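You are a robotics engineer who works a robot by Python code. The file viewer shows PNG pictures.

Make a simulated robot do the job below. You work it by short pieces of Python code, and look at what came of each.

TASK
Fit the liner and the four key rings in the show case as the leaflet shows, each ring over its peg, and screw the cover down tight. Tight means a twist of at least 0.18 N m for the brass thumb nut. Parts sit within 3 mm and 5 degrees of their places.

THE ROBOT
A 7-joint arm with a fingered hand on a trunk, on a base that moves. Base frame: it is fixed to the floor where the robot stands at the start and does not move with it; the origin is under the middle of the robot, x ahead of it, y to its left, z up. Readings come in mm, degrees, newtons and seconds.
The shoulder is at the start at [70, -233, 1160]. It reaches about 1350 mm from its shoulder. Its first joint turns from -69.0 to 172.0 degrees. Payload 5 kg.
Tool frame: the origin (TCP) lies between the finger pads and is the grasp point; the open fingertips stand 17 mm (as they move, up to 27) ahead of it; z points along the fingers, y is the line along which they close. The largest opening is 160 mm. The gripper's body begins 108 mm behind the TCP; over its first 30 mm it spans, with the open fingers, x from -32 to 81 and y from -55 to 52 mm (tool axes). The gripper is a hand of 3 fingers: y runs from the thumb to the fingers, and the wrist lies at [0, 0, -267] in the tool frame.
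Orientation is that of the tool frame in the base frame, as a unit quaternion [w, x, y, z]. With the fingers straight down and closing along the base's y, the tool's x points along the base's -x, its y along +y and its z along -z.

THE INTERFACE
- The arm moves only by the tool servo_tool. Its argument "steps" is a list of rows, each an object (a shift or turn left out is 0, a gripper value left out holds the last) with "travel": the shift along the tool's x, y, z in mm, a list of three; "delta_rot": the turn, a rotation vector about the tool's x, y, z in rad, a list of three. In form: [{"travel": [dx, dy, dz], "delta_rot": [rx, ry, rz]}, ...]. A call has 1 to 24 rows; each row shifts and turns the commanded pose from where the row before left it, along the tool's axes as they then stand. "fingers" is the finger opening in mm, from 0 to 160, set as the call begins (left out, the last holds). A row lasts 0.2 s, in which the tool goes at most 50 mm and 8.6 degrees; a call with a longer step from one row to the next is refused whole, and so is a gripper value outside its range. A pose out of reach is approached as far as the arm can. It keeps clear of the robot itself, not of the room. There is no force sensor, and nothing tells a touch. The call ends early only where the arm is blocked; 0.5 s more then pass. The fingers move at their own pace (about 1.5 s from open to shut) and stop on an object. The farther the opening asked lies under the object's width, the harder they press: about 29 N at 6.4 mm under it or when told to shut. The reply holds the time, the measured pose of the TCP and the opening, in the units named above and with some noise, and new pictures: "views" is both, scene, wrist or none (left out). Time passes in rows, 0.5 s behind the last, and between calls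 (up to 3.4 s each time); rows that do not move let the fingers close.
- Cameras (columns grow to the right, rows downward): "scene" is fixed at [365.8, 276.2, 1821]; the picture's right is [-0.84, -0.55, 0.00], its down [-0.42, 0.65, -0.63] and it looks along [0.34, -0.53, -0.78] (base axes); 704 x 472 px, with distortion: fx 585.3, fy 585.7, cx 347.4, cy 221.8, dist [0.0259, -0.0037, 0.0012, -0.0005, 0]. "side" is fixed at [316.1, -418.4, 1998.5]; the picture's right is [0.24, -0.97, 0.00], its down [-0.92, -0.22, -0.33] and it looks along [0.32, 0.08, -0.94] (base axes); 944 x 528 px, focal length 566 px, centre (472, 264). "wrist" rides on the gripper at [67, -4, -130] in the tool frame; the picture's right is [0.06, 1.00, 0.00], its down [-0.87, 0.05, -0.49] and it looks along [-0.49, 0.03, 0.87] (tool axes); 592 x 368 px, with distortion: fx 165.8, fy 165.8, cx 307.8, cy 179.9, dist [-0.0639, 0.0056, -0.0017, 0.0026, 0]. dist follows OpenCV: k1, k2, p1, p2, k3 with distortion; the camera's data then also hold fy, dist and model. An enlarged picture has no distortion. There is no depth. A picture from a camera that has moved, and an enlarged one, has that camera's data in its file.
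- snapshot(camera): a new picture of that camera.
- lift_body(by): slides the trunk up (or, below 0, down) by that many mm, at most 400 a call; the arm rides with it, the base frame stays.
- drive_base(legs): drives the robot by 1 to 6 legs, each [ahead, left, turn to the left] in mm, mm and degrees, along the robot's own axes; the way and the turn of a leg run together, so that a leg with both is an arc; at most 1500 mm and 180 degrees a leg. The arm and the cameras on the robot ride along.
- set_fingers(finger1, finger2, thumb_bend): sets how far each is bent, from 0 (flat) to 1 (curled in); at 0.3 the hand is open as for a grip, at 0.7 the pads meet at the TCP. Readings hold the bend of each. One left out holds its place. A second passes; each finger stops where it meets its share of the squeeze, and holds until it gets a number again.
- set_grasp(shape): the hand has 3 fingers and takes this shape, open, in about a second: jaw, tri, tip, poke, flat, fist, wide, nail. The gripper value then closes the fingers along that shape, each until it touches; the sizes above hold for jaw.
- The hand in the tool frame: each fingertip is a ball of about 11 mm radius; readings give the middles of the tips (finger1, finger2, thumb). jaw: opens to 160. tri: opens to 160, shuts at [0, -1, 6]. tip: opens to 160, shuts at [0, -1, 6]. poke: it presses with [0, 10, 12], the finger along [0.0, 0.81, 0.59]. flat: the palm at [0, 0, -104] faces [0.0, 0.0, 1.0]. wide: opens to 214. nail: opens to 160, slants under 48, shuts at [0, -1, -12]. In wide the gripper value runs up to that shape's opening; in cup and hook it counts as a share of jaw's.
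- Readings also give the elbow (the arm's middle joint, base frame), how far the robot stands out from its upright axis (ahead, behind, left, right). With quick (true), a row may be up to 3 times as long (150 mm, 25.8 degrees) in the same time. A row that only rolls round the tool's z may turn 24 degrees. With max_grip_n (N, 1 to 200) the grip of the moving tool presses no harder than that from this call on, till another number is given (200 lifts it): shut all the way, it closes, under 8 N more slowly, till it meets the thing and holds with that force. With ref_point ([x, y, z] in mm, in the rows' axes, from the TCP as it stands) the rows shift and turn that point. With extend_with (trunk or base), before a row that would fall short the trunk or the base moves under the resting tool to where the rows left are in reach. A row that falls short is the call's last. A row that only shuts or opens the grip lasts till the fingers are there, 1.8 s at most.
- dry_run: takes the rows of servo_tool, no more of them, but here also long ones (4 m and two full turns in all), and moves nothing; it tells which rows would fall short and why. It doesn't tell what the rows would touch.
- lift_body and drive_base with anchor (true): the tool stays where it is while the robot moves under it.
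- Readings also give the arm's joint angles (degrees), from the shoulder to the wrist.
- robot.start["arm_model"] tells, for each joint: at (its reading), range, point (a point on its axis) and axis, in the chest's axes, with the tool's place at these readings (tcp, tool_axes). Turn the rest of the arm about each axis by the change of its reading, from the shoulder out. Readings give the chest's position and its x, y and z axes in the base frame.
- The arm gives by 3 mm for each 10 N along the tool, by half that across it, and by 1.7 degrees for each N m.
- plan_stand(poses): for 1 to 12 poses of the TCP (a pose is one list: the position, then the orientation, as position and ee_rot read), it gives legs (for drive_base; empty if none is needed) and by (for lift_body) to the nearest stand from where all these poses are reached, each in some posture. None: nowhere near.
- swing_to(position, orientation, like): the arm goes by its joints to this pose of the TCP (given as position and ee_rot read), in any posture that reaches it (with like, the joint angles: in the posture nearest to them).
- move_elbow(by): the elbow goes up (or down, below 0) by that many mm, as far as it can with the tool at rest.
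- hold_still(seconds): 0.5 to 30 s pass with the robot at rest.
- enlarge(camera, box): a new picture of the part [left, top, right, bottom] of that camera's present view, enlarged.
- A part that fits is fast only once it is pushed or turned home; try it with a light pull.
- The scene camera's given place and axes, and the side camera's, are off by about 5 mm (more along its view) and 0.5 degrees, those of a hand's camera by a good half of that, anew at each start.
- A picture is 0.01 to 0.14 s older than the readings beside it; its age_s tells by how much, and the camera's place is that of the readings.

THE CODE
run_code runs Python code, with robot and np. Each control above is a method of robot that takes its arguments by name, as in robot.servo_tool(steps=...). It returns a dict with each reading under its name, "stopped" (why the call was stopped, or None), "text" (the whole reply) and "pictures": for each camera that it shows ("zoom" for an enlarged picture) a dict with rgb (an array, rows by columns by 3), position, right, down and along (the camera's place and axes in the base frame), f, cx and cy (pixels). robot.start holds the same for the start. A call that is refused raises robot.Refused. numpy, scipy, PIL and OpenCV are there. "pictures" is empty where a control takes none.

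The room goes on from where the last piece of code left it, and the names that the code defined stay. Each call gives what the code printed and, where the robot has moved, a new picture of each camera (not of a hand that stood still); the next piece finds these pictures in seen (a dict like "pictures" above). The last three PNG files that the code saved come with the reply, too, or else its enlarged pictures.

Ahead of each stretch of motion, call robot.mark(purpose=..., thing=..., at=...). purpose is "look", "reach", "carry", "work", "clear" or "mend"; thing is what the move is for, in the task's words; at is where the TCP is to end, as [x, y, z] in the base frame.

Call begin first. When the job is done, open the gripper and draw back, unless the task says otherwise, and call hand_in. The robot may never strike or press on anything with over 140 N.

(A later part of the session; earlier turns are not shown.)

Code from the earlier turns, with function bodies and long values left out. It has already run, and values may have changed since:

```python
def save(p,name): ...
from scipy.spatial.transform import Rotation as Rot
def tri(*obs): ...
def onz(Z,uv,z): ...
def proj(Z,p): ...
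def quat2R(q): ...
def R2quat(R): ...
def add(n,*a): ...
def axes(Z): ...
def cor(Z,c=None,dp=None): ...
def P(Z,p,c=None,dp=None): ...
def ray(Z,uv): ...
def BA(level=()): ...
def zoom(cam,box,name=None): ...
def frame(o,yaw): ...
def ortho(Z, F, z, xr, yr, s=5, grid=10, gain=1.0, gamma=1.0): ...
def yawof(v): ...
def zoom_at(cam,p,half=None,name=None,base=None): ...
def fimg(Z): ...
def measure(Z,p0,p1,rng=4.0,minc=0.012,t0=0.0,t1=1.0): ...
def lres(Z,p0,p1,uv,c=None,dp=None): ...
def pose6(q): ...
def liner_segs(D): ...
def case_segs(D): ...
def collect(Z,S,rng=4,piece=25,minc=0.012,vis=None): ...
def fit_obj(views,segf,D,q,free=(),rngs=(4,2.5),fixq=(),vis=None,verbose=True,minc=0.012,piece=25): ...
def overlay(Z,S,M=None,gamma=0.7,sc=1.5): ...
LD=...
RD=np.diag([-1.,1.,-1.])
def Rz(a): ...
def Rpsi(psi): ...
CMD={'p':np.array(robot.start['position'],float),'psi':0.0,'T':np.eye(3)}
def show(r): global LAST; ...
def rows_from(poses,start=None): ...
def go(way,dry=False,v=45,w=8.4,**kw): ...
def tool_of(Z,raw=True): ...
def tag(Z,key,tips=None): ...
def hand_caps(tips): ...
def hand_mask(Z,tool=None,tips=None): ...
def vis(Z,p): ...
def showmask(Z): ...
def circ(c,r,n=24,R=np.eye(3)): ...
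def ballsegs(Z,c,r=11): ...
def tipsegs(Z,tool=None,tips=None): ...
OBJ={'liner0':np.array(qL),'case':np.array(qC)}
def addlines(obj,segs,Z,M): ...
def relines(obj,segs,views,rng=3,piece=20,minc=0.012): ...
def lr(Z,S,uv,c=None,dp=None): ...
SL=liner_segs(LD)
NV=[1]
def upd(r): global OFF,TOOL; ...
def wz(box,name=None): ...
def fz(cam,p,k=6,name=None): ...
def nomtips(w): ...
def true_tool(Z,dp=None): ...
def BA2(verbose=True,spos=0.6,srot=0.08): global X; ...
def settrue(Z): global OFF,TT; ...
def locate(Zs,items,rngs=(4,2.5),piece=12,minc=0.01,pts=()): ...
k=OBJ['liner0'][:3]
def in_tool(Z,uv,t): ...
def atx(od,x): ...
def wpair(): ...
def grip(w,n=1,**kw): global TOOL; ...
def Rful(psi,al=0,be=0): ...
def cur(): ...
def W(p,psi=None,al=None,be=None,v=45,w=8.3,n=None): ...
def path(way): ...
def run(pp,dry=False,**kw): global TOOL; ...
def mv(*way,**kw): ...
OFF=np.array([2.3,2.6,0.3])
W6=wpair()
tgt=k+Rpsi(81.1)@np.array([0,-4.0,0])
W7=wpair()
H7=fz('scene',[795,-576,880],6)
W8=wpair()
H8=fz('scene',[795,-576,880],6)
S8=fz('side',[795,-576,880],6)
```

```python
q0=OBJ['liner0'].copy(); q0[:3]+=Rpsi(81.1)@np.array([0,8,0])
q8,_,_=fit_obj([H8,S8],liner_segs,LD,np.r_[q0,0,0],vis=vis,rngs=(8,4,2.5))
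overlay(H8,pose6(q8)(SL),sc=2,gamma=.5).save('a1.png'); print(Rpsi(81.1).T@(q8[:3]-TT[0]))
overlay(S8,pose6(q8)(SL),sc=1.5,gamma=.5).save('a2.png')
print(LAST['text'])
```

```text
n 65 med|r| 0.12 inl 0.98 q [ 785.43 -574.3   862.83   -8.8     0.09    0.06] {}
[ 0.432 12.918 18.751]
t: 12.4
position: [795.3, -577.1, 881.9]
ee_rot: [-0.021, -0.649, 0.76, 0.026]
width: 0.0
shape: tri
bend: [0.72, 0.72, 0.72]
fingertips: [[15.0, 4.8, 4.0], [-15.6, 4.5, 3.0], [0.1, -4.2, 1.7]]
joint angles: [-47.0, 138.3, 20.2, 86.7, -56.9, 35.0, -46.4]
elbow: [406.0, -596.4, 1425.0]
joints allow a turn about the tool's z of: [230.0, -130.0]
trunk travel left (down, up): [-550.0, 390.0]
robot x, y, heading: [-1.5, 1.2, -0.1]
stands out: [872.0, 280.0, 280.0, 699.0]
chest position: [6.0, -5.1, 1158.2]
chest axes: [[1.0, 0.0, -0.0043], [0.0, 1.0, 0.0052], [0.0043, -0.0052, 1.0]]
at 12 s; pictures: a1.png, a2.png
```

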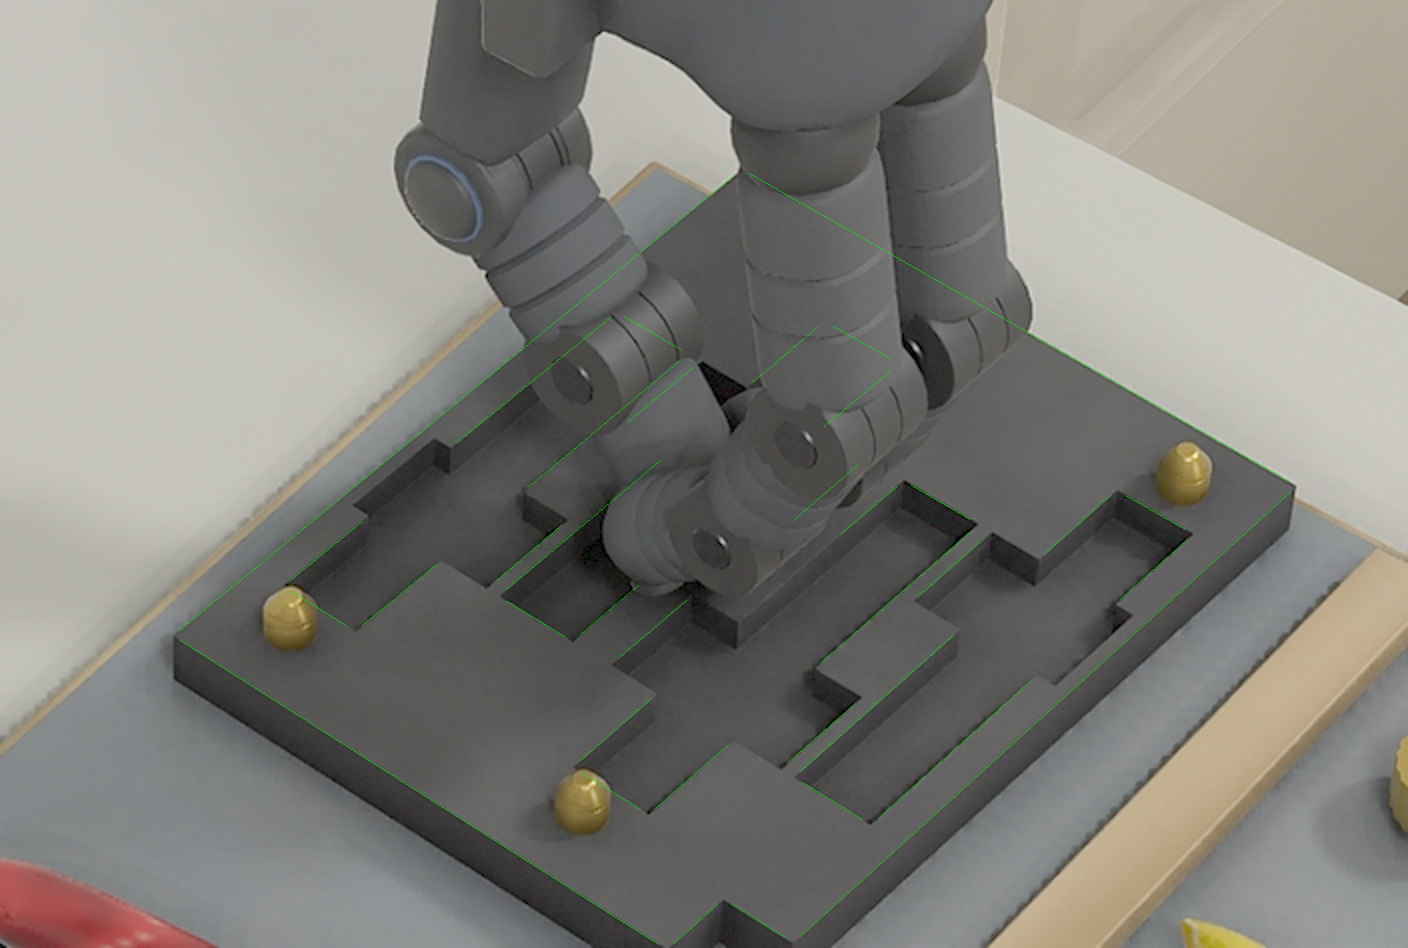

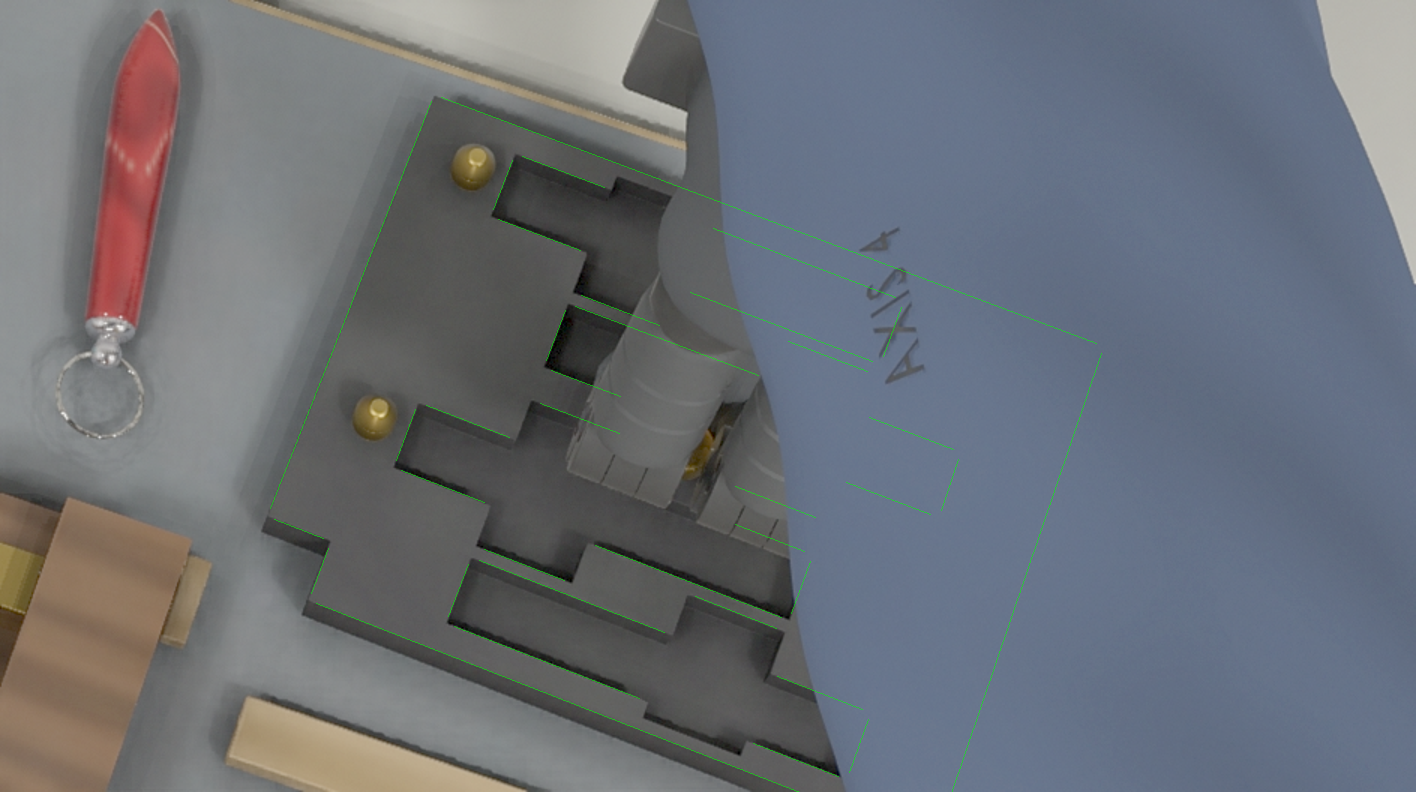

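```python
OBJ['liner1']=q8[:4].copy(); k=OBJ['liner1'][:3]
robot.mark(purpose='mend',thing='liner',at=[float(k[0]),float(k[1]),910])
OFF=np.array([1.9,2.8,0.5])
p=CMD['p']+OFF
mv(W(p+[0,0,14],n=2),W([k[0]+2,k[1],k[2]+48],al=0,n=2))
r=robot.set_grasp(shape='tip'); show(r)
```

```text
t 13.6 pos [783.6, -575.1, 911.7] cmd [ 785.5 -577.1  910.3] psi 81.08/81.10 tilt [-0.05  0.41] w 0.0 stop None
  tips [[15.0, 4.8, 4.0], [-15.6, 4.5, 3.0], [0.1, -4.2, 1.7]] bend [0.72, 0.72, 0.72] q [-42.1, 135.9, 19.9, 91.2, -56.7, 31.5, -45.0]
  cam-tool [ 786.  -572.9  911.5] off [0.5 4.2 1.2]
t 14.5 pos [783.2, -575.5, 912.1] cmd [ 785.5 -577.1  910.3] psi 80.92/81.10 tilt [-0.21  0.42] w 159.2 stop None
  tips [[14.6, 85.4, 8.0], [-15.7, 86.1, 7.4], [0.0, -87.6, 6.7]] bend [0.32, 0.32, 0.32] q [-42.0, 135.9, 19.9, 91.2, -56.8, 31.5, -45.0]
at 15 s; pictures: scene, wrist, side
```

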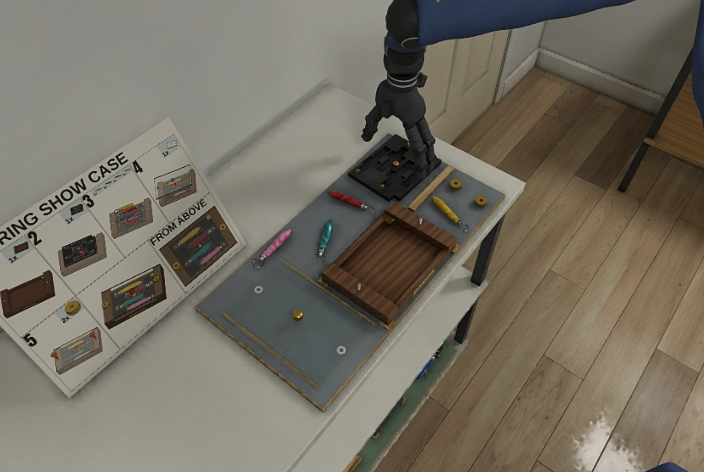

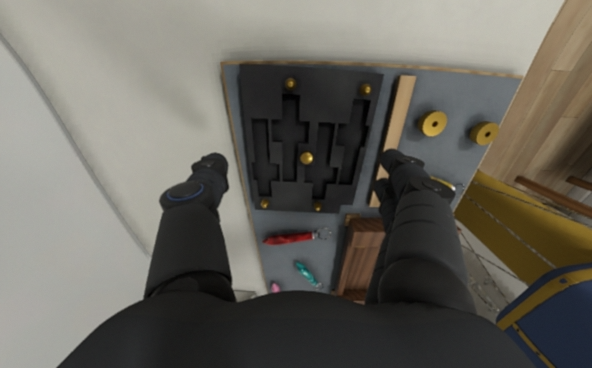

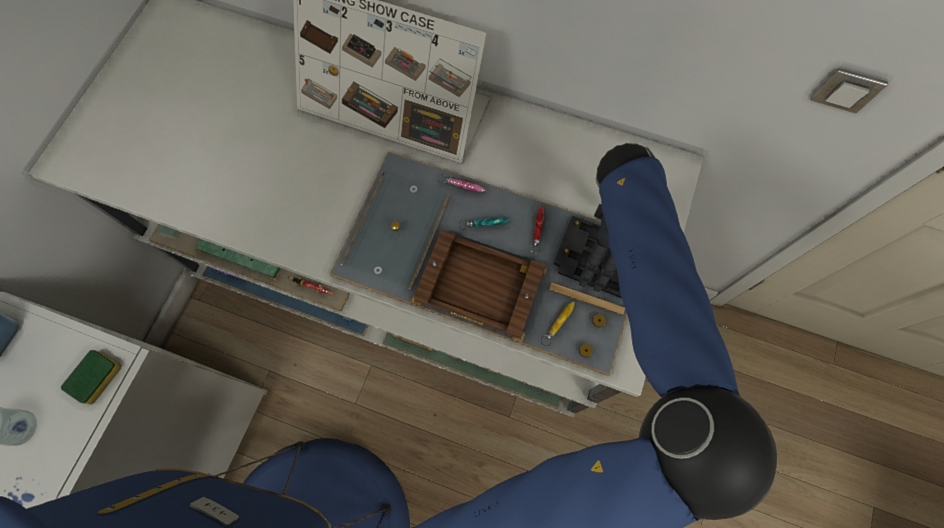

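```python
W9o=wpair()
grip(20)
W9=wpair()
H9=fz('scene',[790,-576,880],5); S9=fz('side',[790,-576,870],6)
q9,_,_=fit_obj([H9,S9],liner_segs,LD,OBJ['liner1'],fixq=(2,),vis=vis)
OBJ['liner1']=q9
locate(W9,[(OBJ['liner1'],SL)])
overlay(W9[1],tipsegs(W9[1],TT),sc=2,gamma=.5).save('a1.png');overlay(H9,tipsegs(H9,TT),sc=2,gamma=.5).save('a2.png')
```

```text
t 17.8 pos [783.3, -575.5, 912.1] cmd [ 785.5 -577.1  910.3] psi 80.92/81.10 tilt [-0.21  0.42] w 18.6 stop None
  tips [[15.1, 18.4, 5.9], [-15.0, 18.3, 6.4], [0.1, -21.8, 5.2]] bend [0.66, 0.67, 0.65] q [-42.0, 135.9, 19.9, 91.2, -56.8, 31.5, -45.0]
n 71 med|r| 0.13 inl 0.96 q [ 785.44 -574.25  862.83   -8.8 ] {}
  locate n 80 med 0.19 inl 0.98 dp [ 0.7 -0.1 -0.3] [-0.27 -0.07 -0.02]
  TRUE [ 786.54 -573.97  911.33] psi 80.95 tilt [-0.02  0.19] OFF [1.02 3.14 1.  ]
at 18 s; pictures: scene, wrist, side, a1.png, a2.png
```

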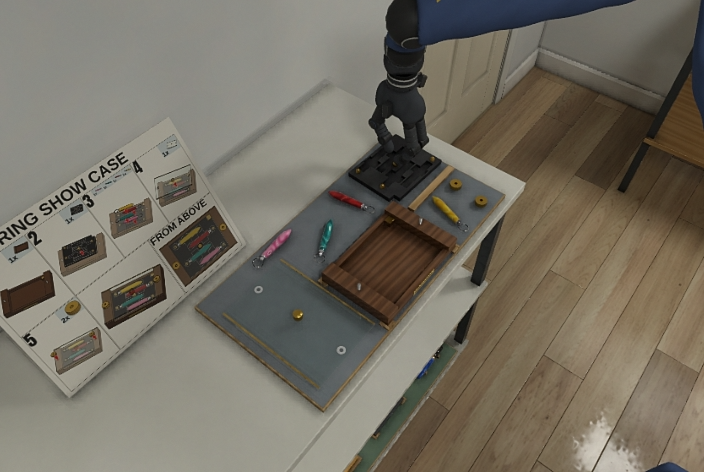

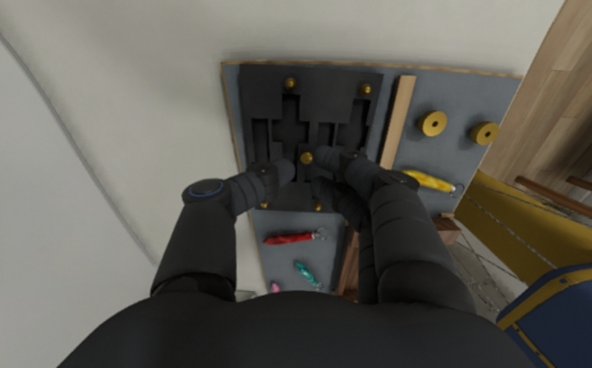

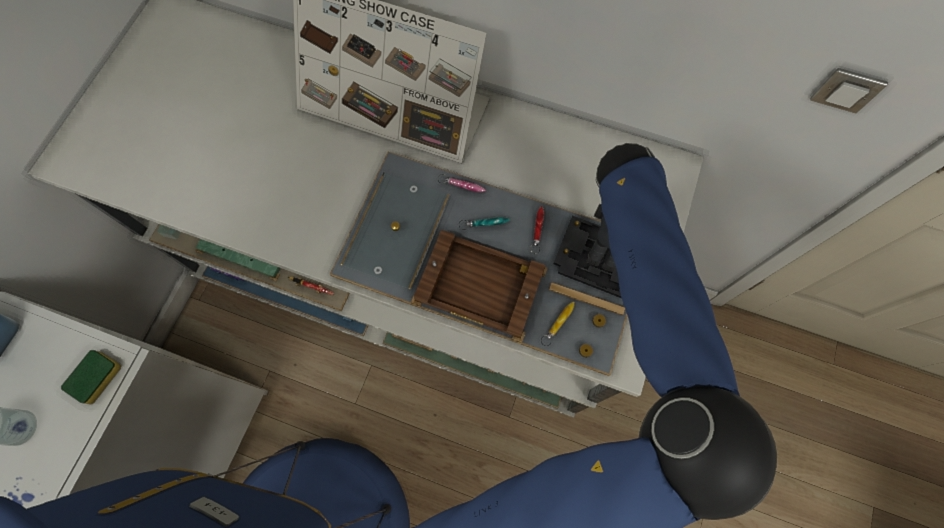

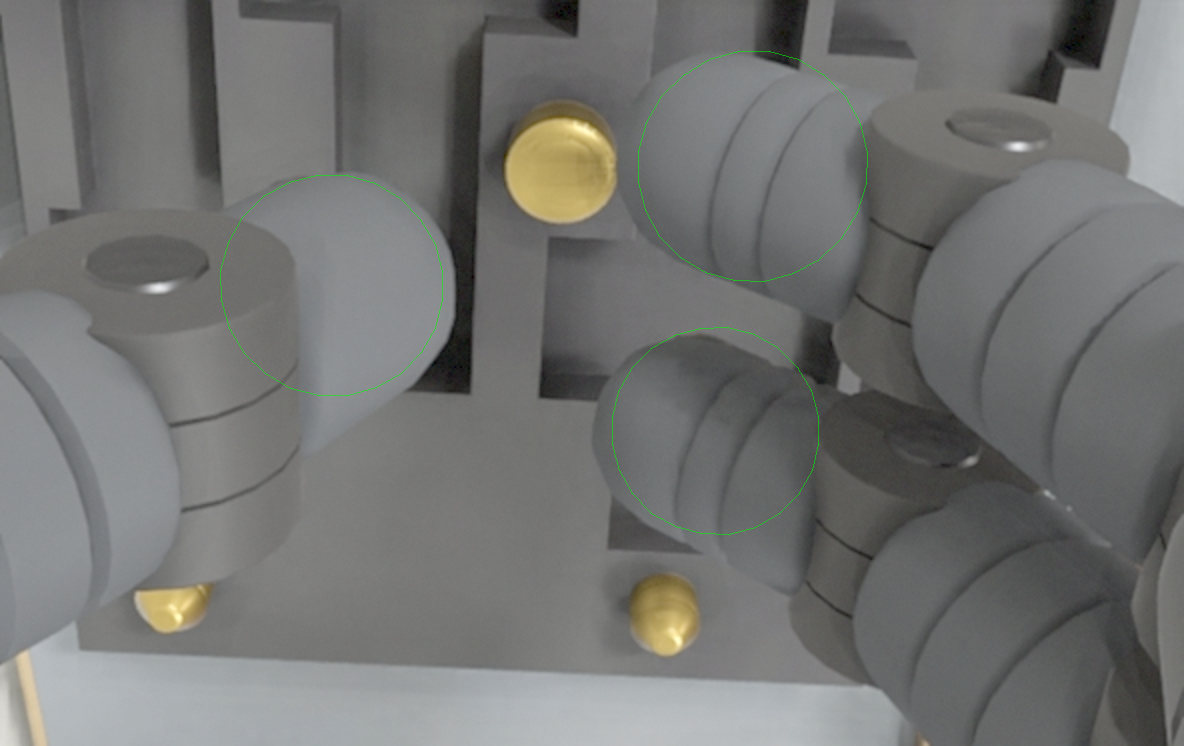

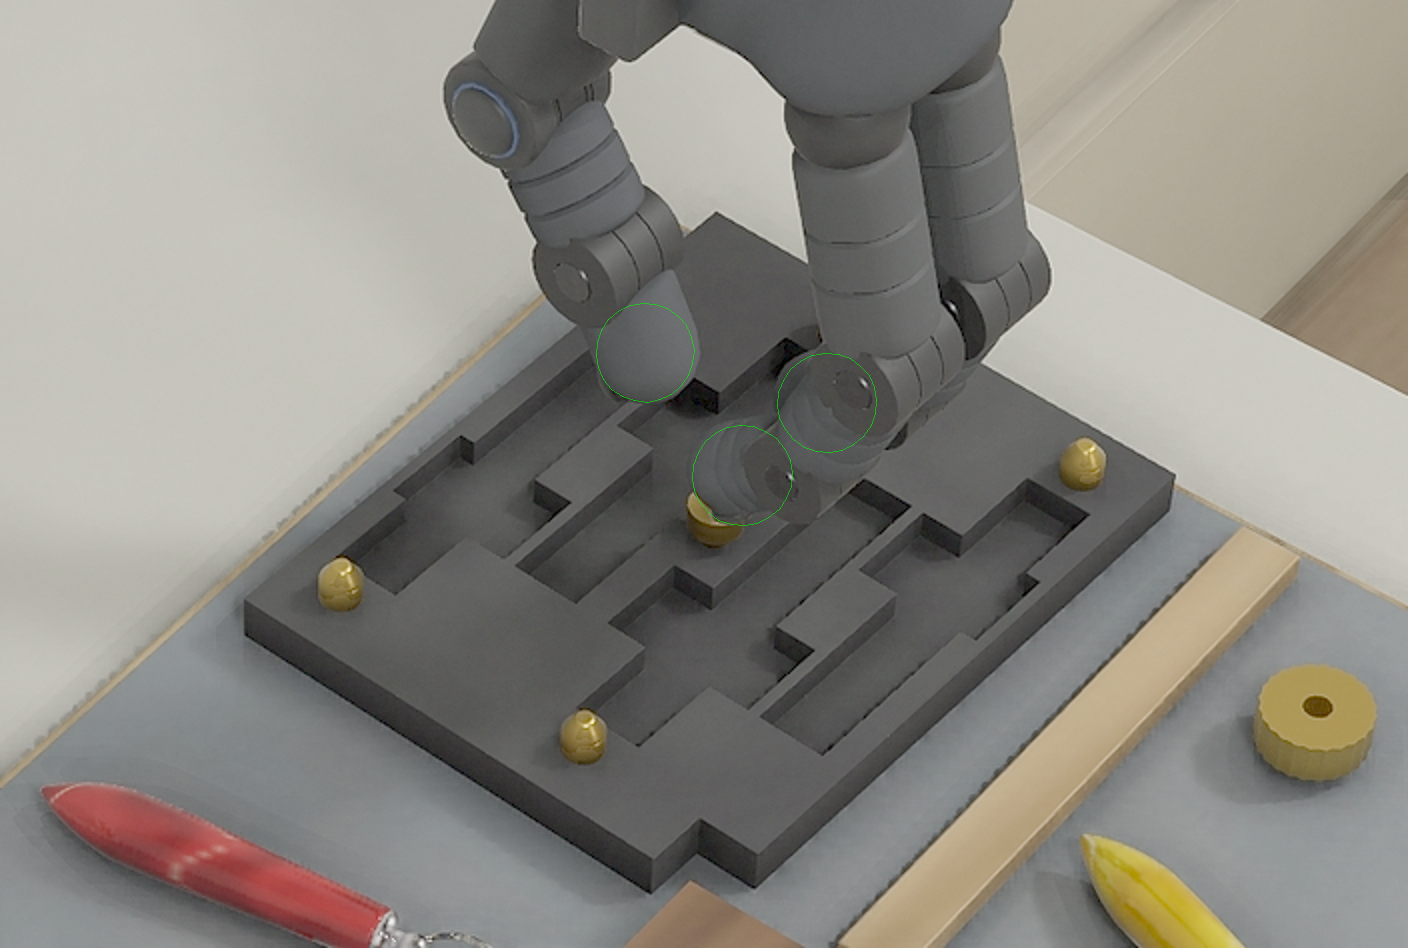

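```python
k=OBJ['liner1'][:3]; psi=70.0
KT=np.array([7.5,-1.6,5.5])
def tcp_for(pt,loc,psi,al=0,be=0): return np.array(pt,float)-Rful(psi,al,be)@np.array(loc,float)
tgt=tcp_for(k+[0,0,10.6],KT,psi,-2); print(tgt-k)
c=OBJ['case'][:3]; pl=tcp_for(c+[0,0,-12.1+10.6],KT,psi-177.35,-2)
mv(W(tgt+[0,0,15],psi,-2,n=1),W(tgt,n=1),W(tgt+[0,0,50],n=1),W((tgt+pl)/2+[0,0,50],psi-90,n=1),W(pl+[0,0,40],psi-177.35,n=1),W(pl,n=1),dry=True)
robot.mark(purpose='reach',thing='liner',at=tgt.tolist())
mv(W(tgt+[0,0,13],psi,-2,n=2))
Wa=wpair(); locate(Wa,[(OBJ['liner1'],SL)]); print(TT[1].T@(k+[0,0,10.6]-TT[0]))
mv(W(tgt,n=3))
Wb=wpair(); locate(Wb,[(OBJ['liner1'],SL)]); print(TT[1].T@(k+[0,0,10.6]-TT[0]))
overlay(Wb[1],tipsegs(Wb[1],TT),sc=2,gamma=.5).save('a1.png')
Hb=fz('scene',[790,-576,880],6);overlay(Hb,pose6(OBJ['liner1'])(SL),sc=2,gamma=.5).save('a2.png')
```

```text
[ 1.243  7.529 16.152]
every row is in reach
fingertips at the last pose, as now bent (base frame): [[682.0, -340.0, 882.0], [673.0, -368.0, 882.0], [639.0, -342.0, 881.0]]
t 18.8 pos [784.2, -569.0, 891.2] cmd [ 785.7 -569.9  891. ] psi 69.96/70.00 tilt [-1.54  0.6 ] w 19.5 stop None
  tips [[15.0, 19.4, 6.9], [-15.2, 21.8, 6.1], [0.1, -21.8, 5.2]] bend [0.65, 0.65, 0.65] q [-44.8, 135.7, 21.9, 90.4, -58.0, 31.4, -34.2]
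  cam-tool [ 786.9 -566.4  892. ] off [1.2 3.5 1. ]
  locate n 70 med 0.15 inl 0.99 dp [ 0.06 -0.82 -0.57] [-0.07 -0.   -0.13]
  TRUE [ 787.1  -567.39  891.32] psi 69.89 tilt [-1.56  0.5 ] OFF [1.44 2.47 0.34]
[ 6.999 -1.307 17.869]
t 19.7 pos [783.5, -567.7, 879.4] cmd [ 785.2 -569.2  878.6] psi 69.95/70.00 tilt [-1.77  0.72] w 19.2 stop None
  tips [[15.0, 19.4, 6.9], [-15.2, 21.8, 6.1], [0.1, -21.8, 5.2]] bend [0.65, 0.65, 0.65] q [-45.7, 135.6, 22.0, 90.4, -57.2, 30.8, -34.0]
  cam-tool [ 786.9 -566.5  879.8] off [1.7 2.7 1.2]
  locate n 71 med 0.15 inl 1.0 dp [-1.13  0.32 -0.07] [-0.06  0.01  0.01]
  TRUE [ 785.76 -566.37  879.67] psi 70.02 tilt [-1.65  0.65] OFF [0.52 2.83 1.02]
[ 7.529 -2.585  6.156]
at 20 s; pictures: scene, wrist, side, a1.png, a2.png
```

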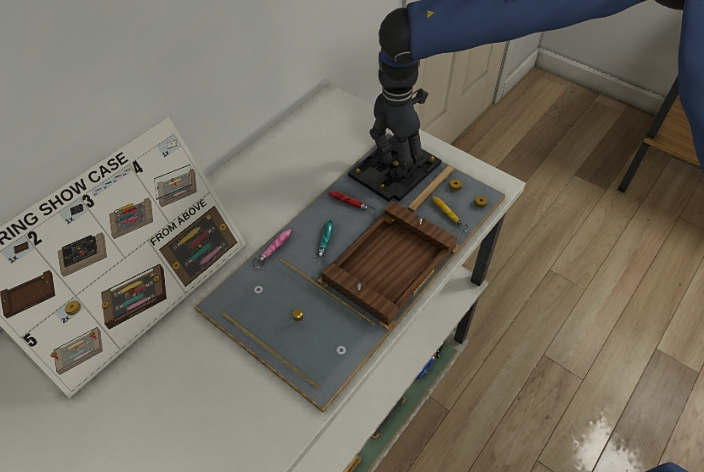

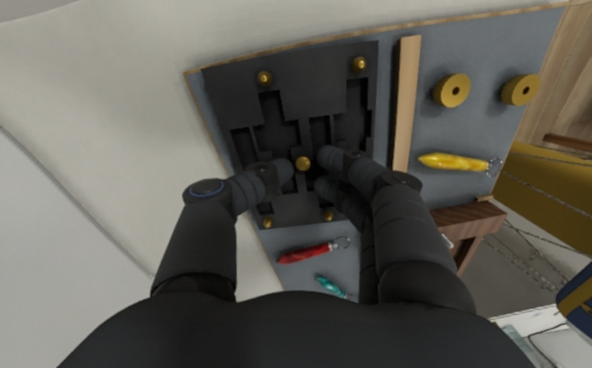

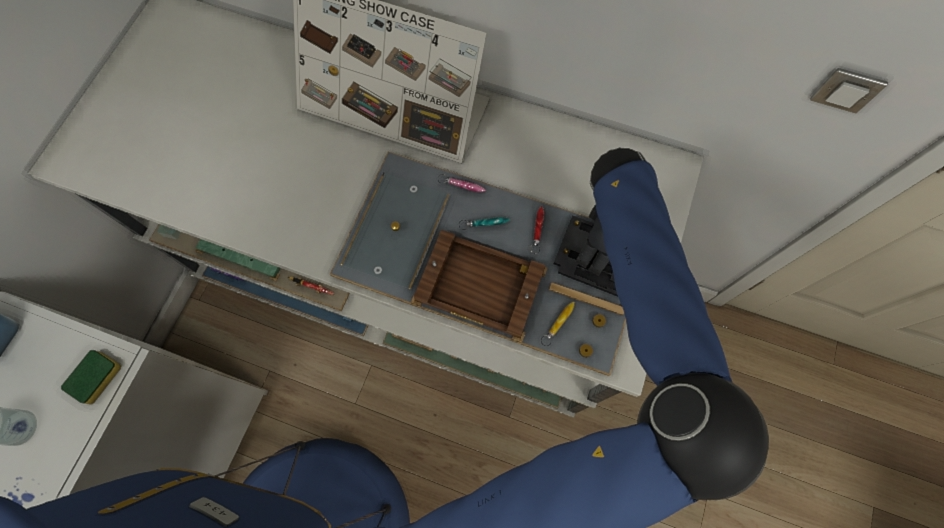

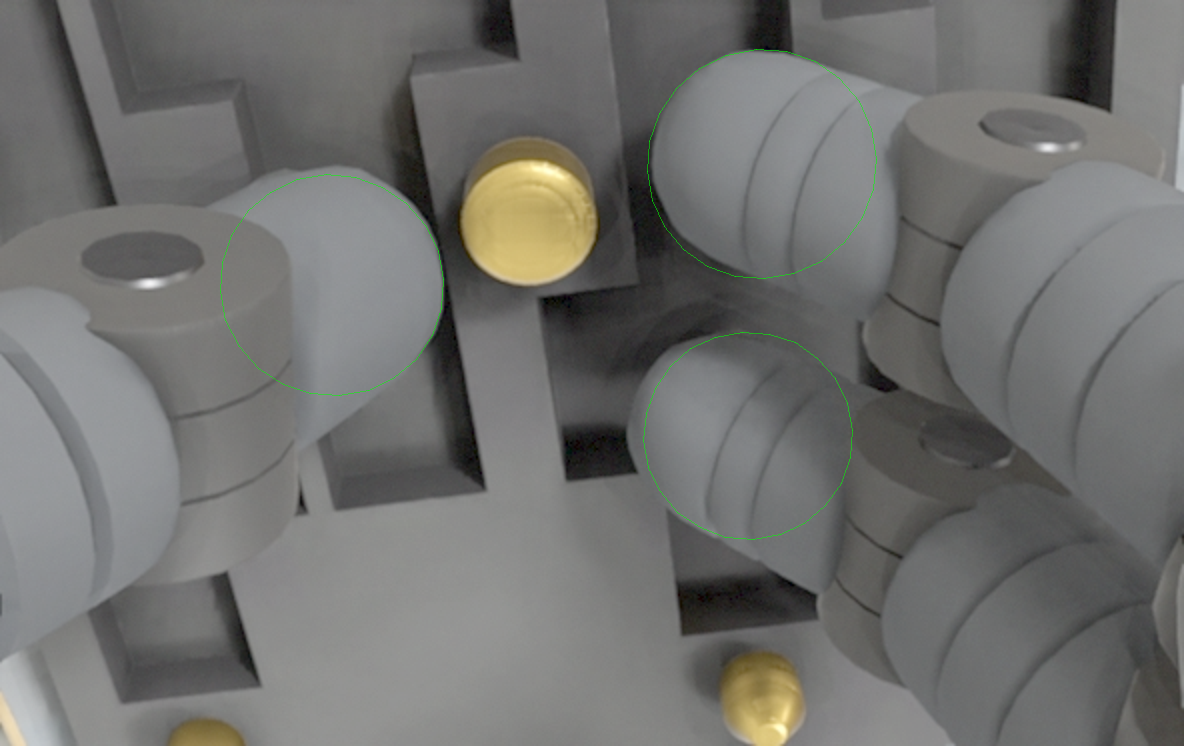

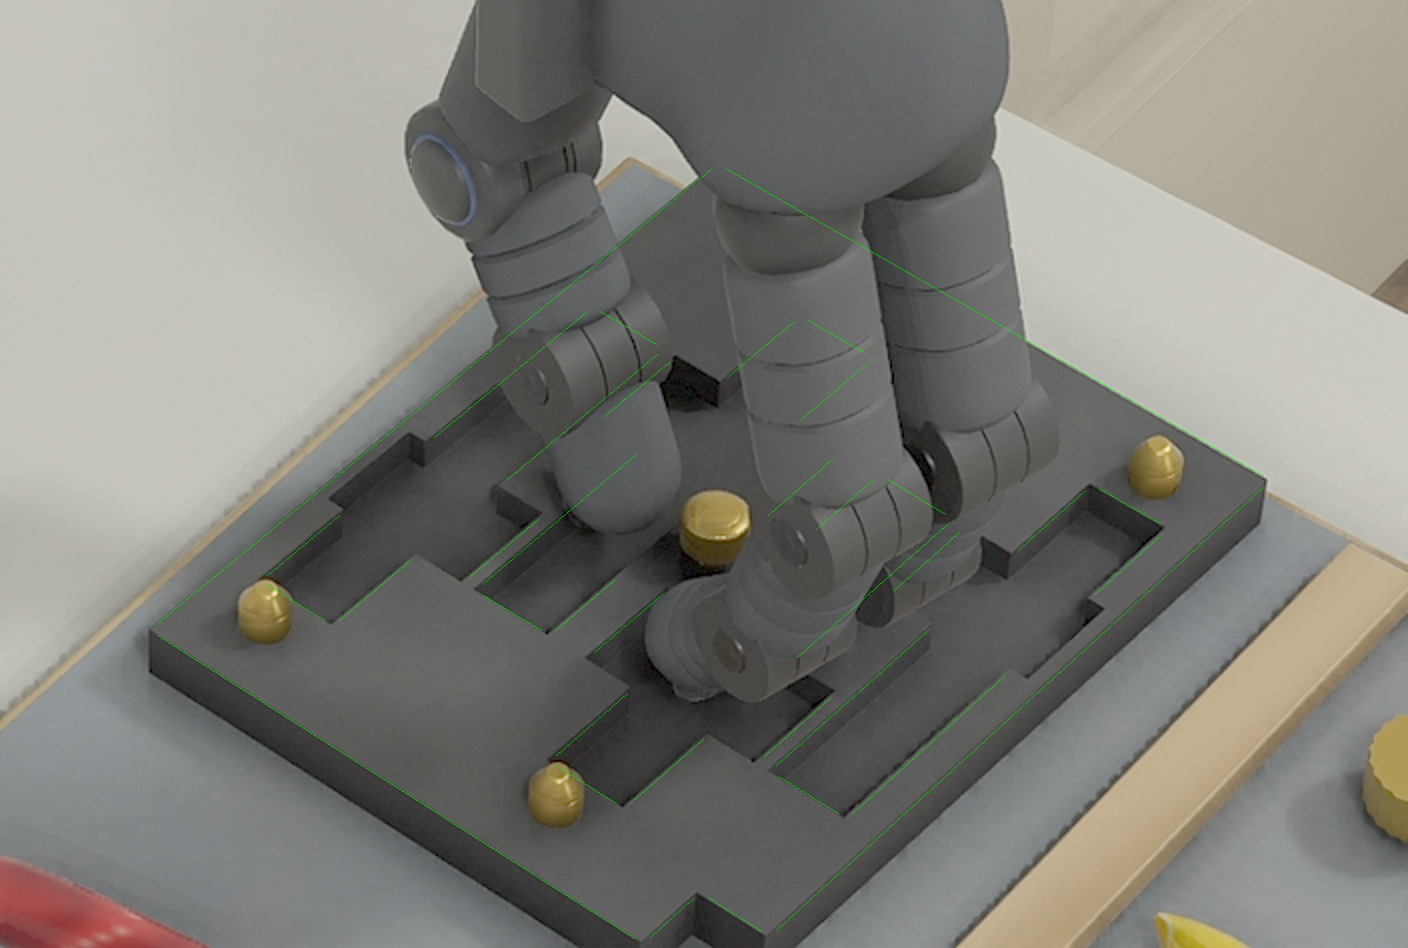

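```python
def snap():
    global TOOL
    r=robot.snapshot(camera='wrist'); TOOL=tool_of(r['pictures']['wrist']); NV[0]+=1
r=robot.set_fingers(finger1=0.72,thumb_bend=0.72); show(r); snap()
Wc=wpair()
Hc=fz('scene',[790,-576,880],6); Sc=fz('side',[790,-576,870],6)
qc,_,_=fit_obj([Hc,Sc],liner_segs,LD,np.r_[OBJ['liner1'],0,0],vis=vis,rngs=(10,5,2.5))
overlay(Wc[1],tipsegs(Wc[1],TOOL),sc=2,gamma=.5).save('a1.png')
overlay(Hc,pose6(qc)(SL),sc=2,gamma=.5).save('a2.png')
```

```text
t 20.9 pos [783.3, -567.6, 879.6] cmd [ 785.2 -569.2  878.6] psi 69.80/70.00 tilt [-1.76  0.73] w 15.0 stop None
  tips [[15.3, 16.9, 7.6], [-15.2, 21.8, 6.1], [-0.7, -8.9, 4.9]] bend [0.67, 0.65, 0.7] q [-45.7, 135.6, 22.0, 90.5, -57.2, 30.8, -33.9]
n 26 med|r| 0.2 inl 1.0 q [ 787.45 -572.91  862.85   -6.      0.06    0.01] {}
at 21 s; pictures: scene, wrist, side, a1.png, a2.png
```

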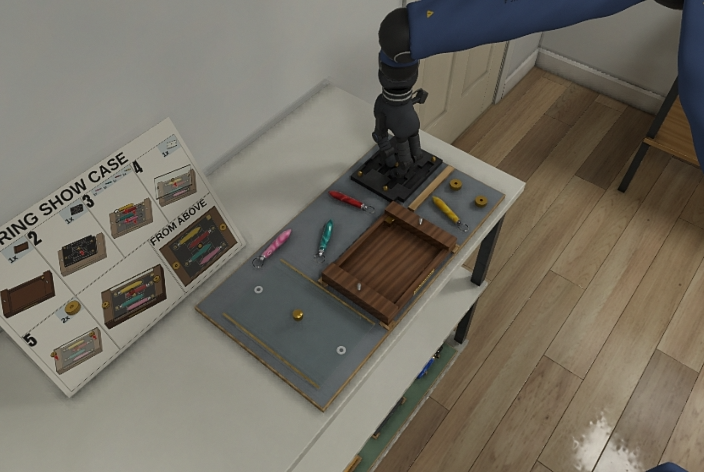

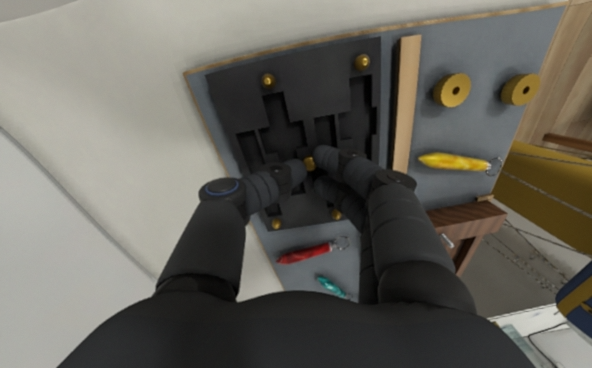

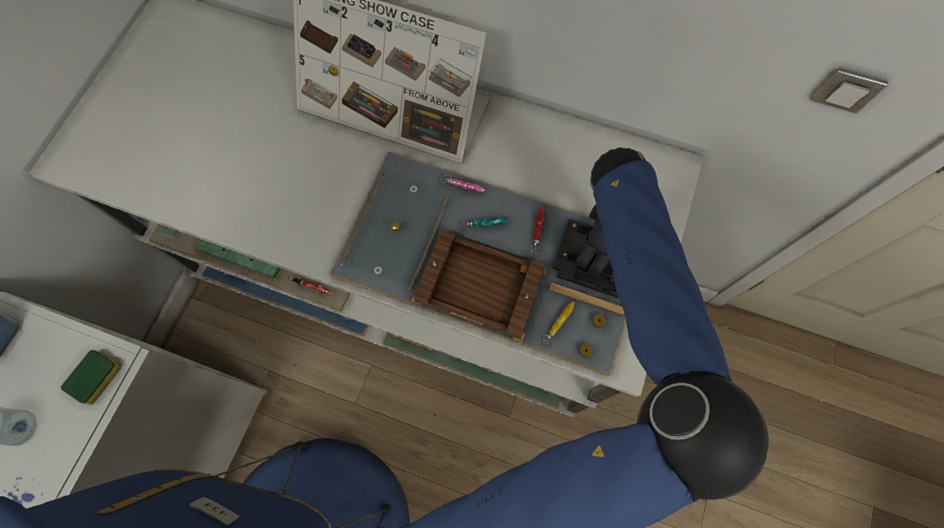

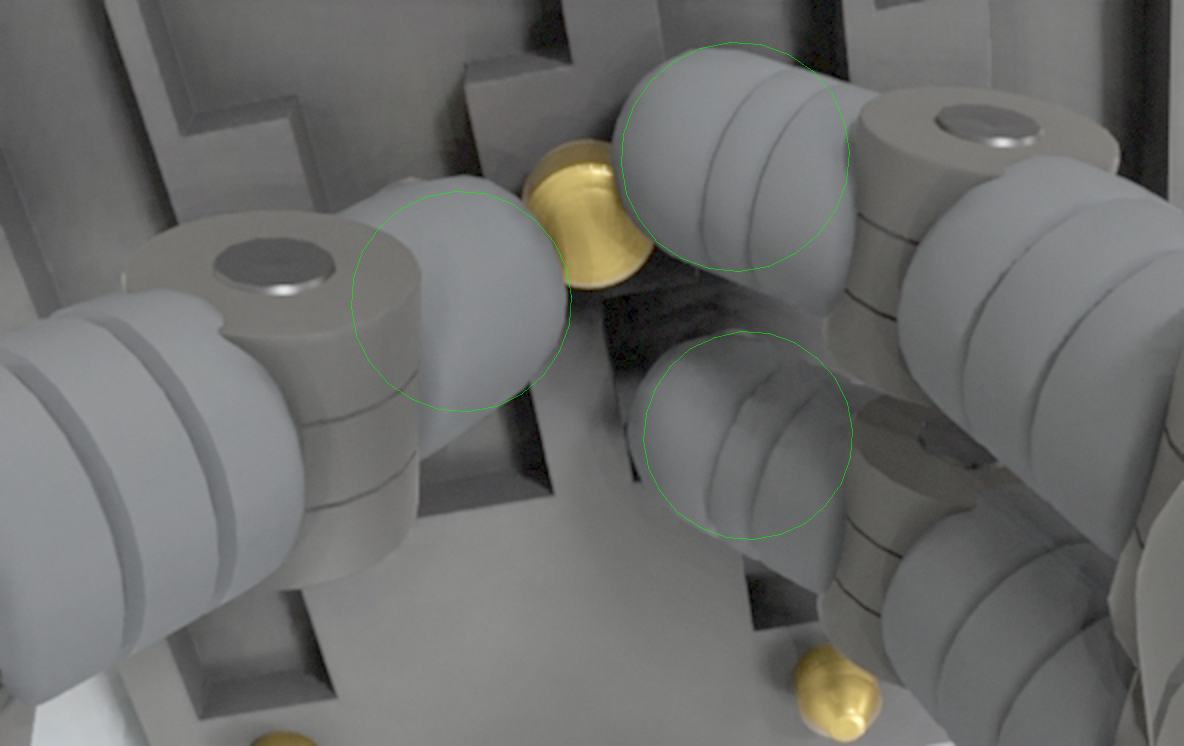

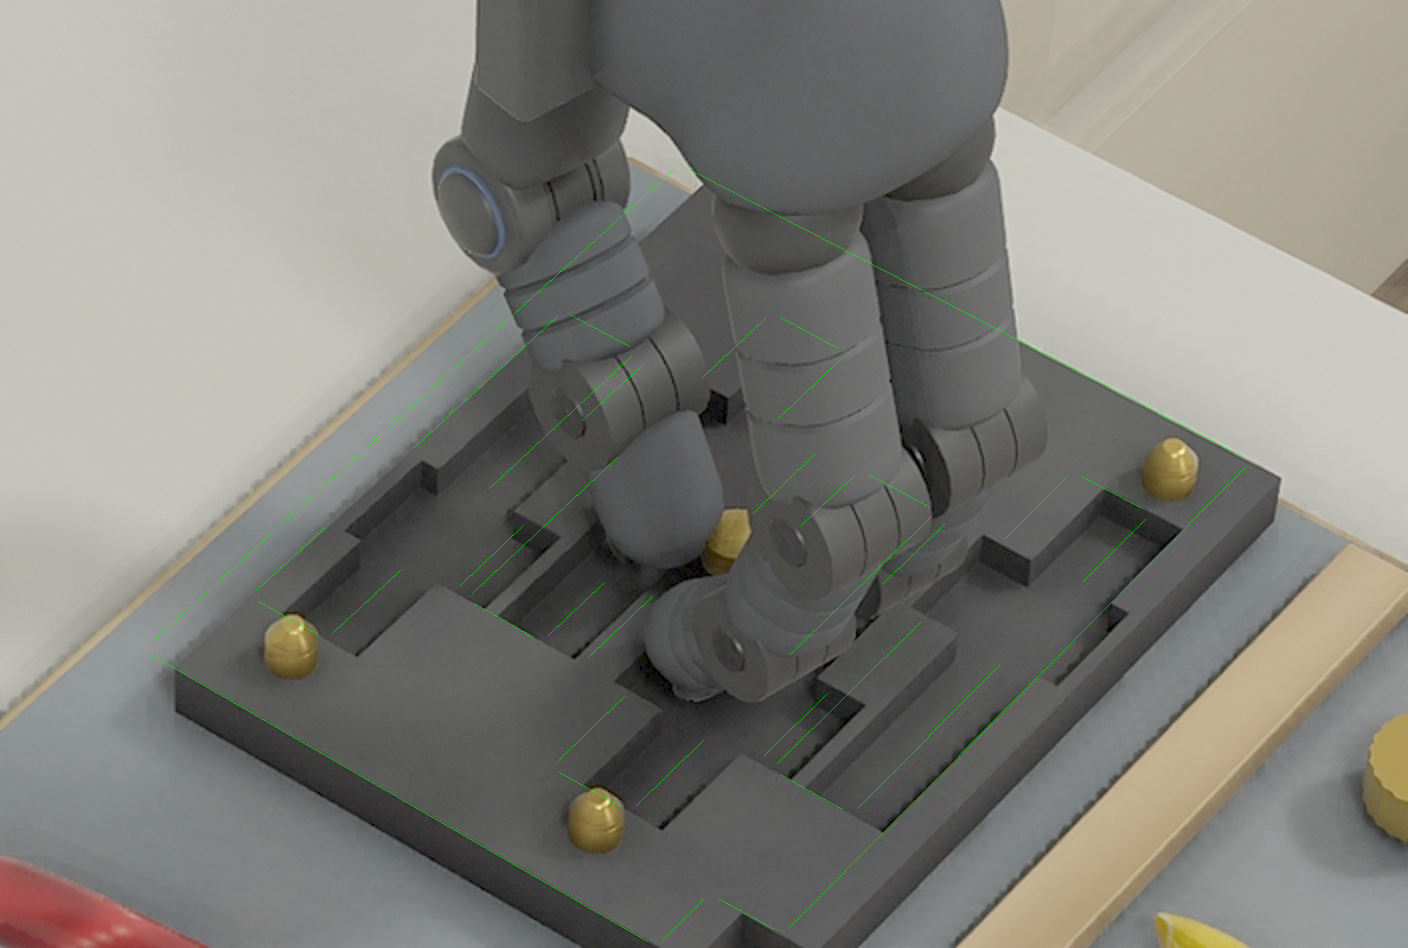

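```python
q0=np.r_[TT[0]+TT[1]@np.array([7.3,3.9,16.8]),-6.0,0,0]
qc,_,_=fit_obj([Hc,Sc],liner_segs,LD,q0,vis=vis,rngs=(6,4,2.5))
def R_of(q): 
    R=Rz(q[3])
    return Rot.from_rotvec(np.radians([q[4],q[5],0])).as_matrix()@R if len(q)>4 else R
def q_of(p,R):
    z=R[:,2]; ax=np.cross([0,0,1],z); n=np.linalg.norm(ax); rv=ax/n*np.arcsin(n) if n>1e-9 else np.zeros(3)
    R0=Rot.from_rotvec(-rv).as_matrix()@R
    return np.r_[p,yawof(R0[:,0]),np.degrees(rv[:2])]
def to_tool(q,t): return t[1].T@(q[:3]-t[0]),t[1].T@R_of(q)
def from_tool(g,t): return q_of(t[0]+t[1]@g[0],t[1]@g[1])
def inhand(Zs,segf,D,g,rngs=(8,4,2.5),piece=12,minc=0.01):
    for Z in Zs: Z.pop('dp',None)
    t=Zs[0]['tool']; q,_,M=fit_obj(Zs,segf,D,from_tool(g,t),vis=vis,rngs=rngs,piece=piece,minc=minc,verbose=False)
    g=to_tool(q,t); print('  in hand',g[0].round(2),Rot.from_matrix(RD@g[1]).as_euler('zxy',degrees=True).round(2),'n',len(M)); return g
G0=inhand(Wc,liner_segs,LD,to_tool(qc,TT))
robot.mark(purpose='carry',thing='liner',at=[float(c[0]),float(c[1]),888])
p=CMD['p']+OFF
mv(W(p+[0,0,6],n=2),W(p+[0,0,18],n=2))
Wd=wpair(); G1=inhand(Wd,liner_segs,LD,G0)
Hd=fz('scene',[790,-576,885],5); Sd=fz('side',[790,-576,880],6)
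qd,_,_=fit_obj([Hd,Sd],liner_segs,LD,from_tool(G1,TOOL),vis=vis,rngs=(6,4,2.5))
overlay(Wd[0],pose6(from_tool(G1,TOOL))(SL),sc=2,gamma=.5).save('a1.png')
overlay(Hd,pose6(qd)(SL),sc=2,gamma=.5).save('a2.png')
```

```text
n 49 med|r| 0.15 inl 1.0 q [ 780.25 -572.24  862.73   -5.94    0.12    0.07] {}
  in hand [ 7.65  3.06 16.78] [-76.01  -1.86   0.  ] n 63
t 22.2 pos [784.3, -568.6, 896.9] cmd [ 785.2 -569.2  896.6] psi 69.95/70.00 tilt [-1.77  0.72] w 4.7 stop None
  tips [[15.2, 9.4, 4.0], [-15.2, 21.8, 6.1], [0.1, -2.8, 1.4]] bend [0.71, 0.65, 0.74] q [-44.6, 135.7, 22.3, 90.1, -58.8, 31.8, -34.7]
  cam-tool [ 785.3 -568.2  898.6] off [0.1 1.  2. ]
  in hand [ 7.53  1.73 17.46] [-76.53   1.2    0.8 ] n 28
n 12 med|r| 0.23 inl 0.75 q [ 779.06 -573.09  882.85   -7.18   -3.98    1.4 ] {}
at 22 s; pictures: scene, wrist, side, a1.png, a2.png
```

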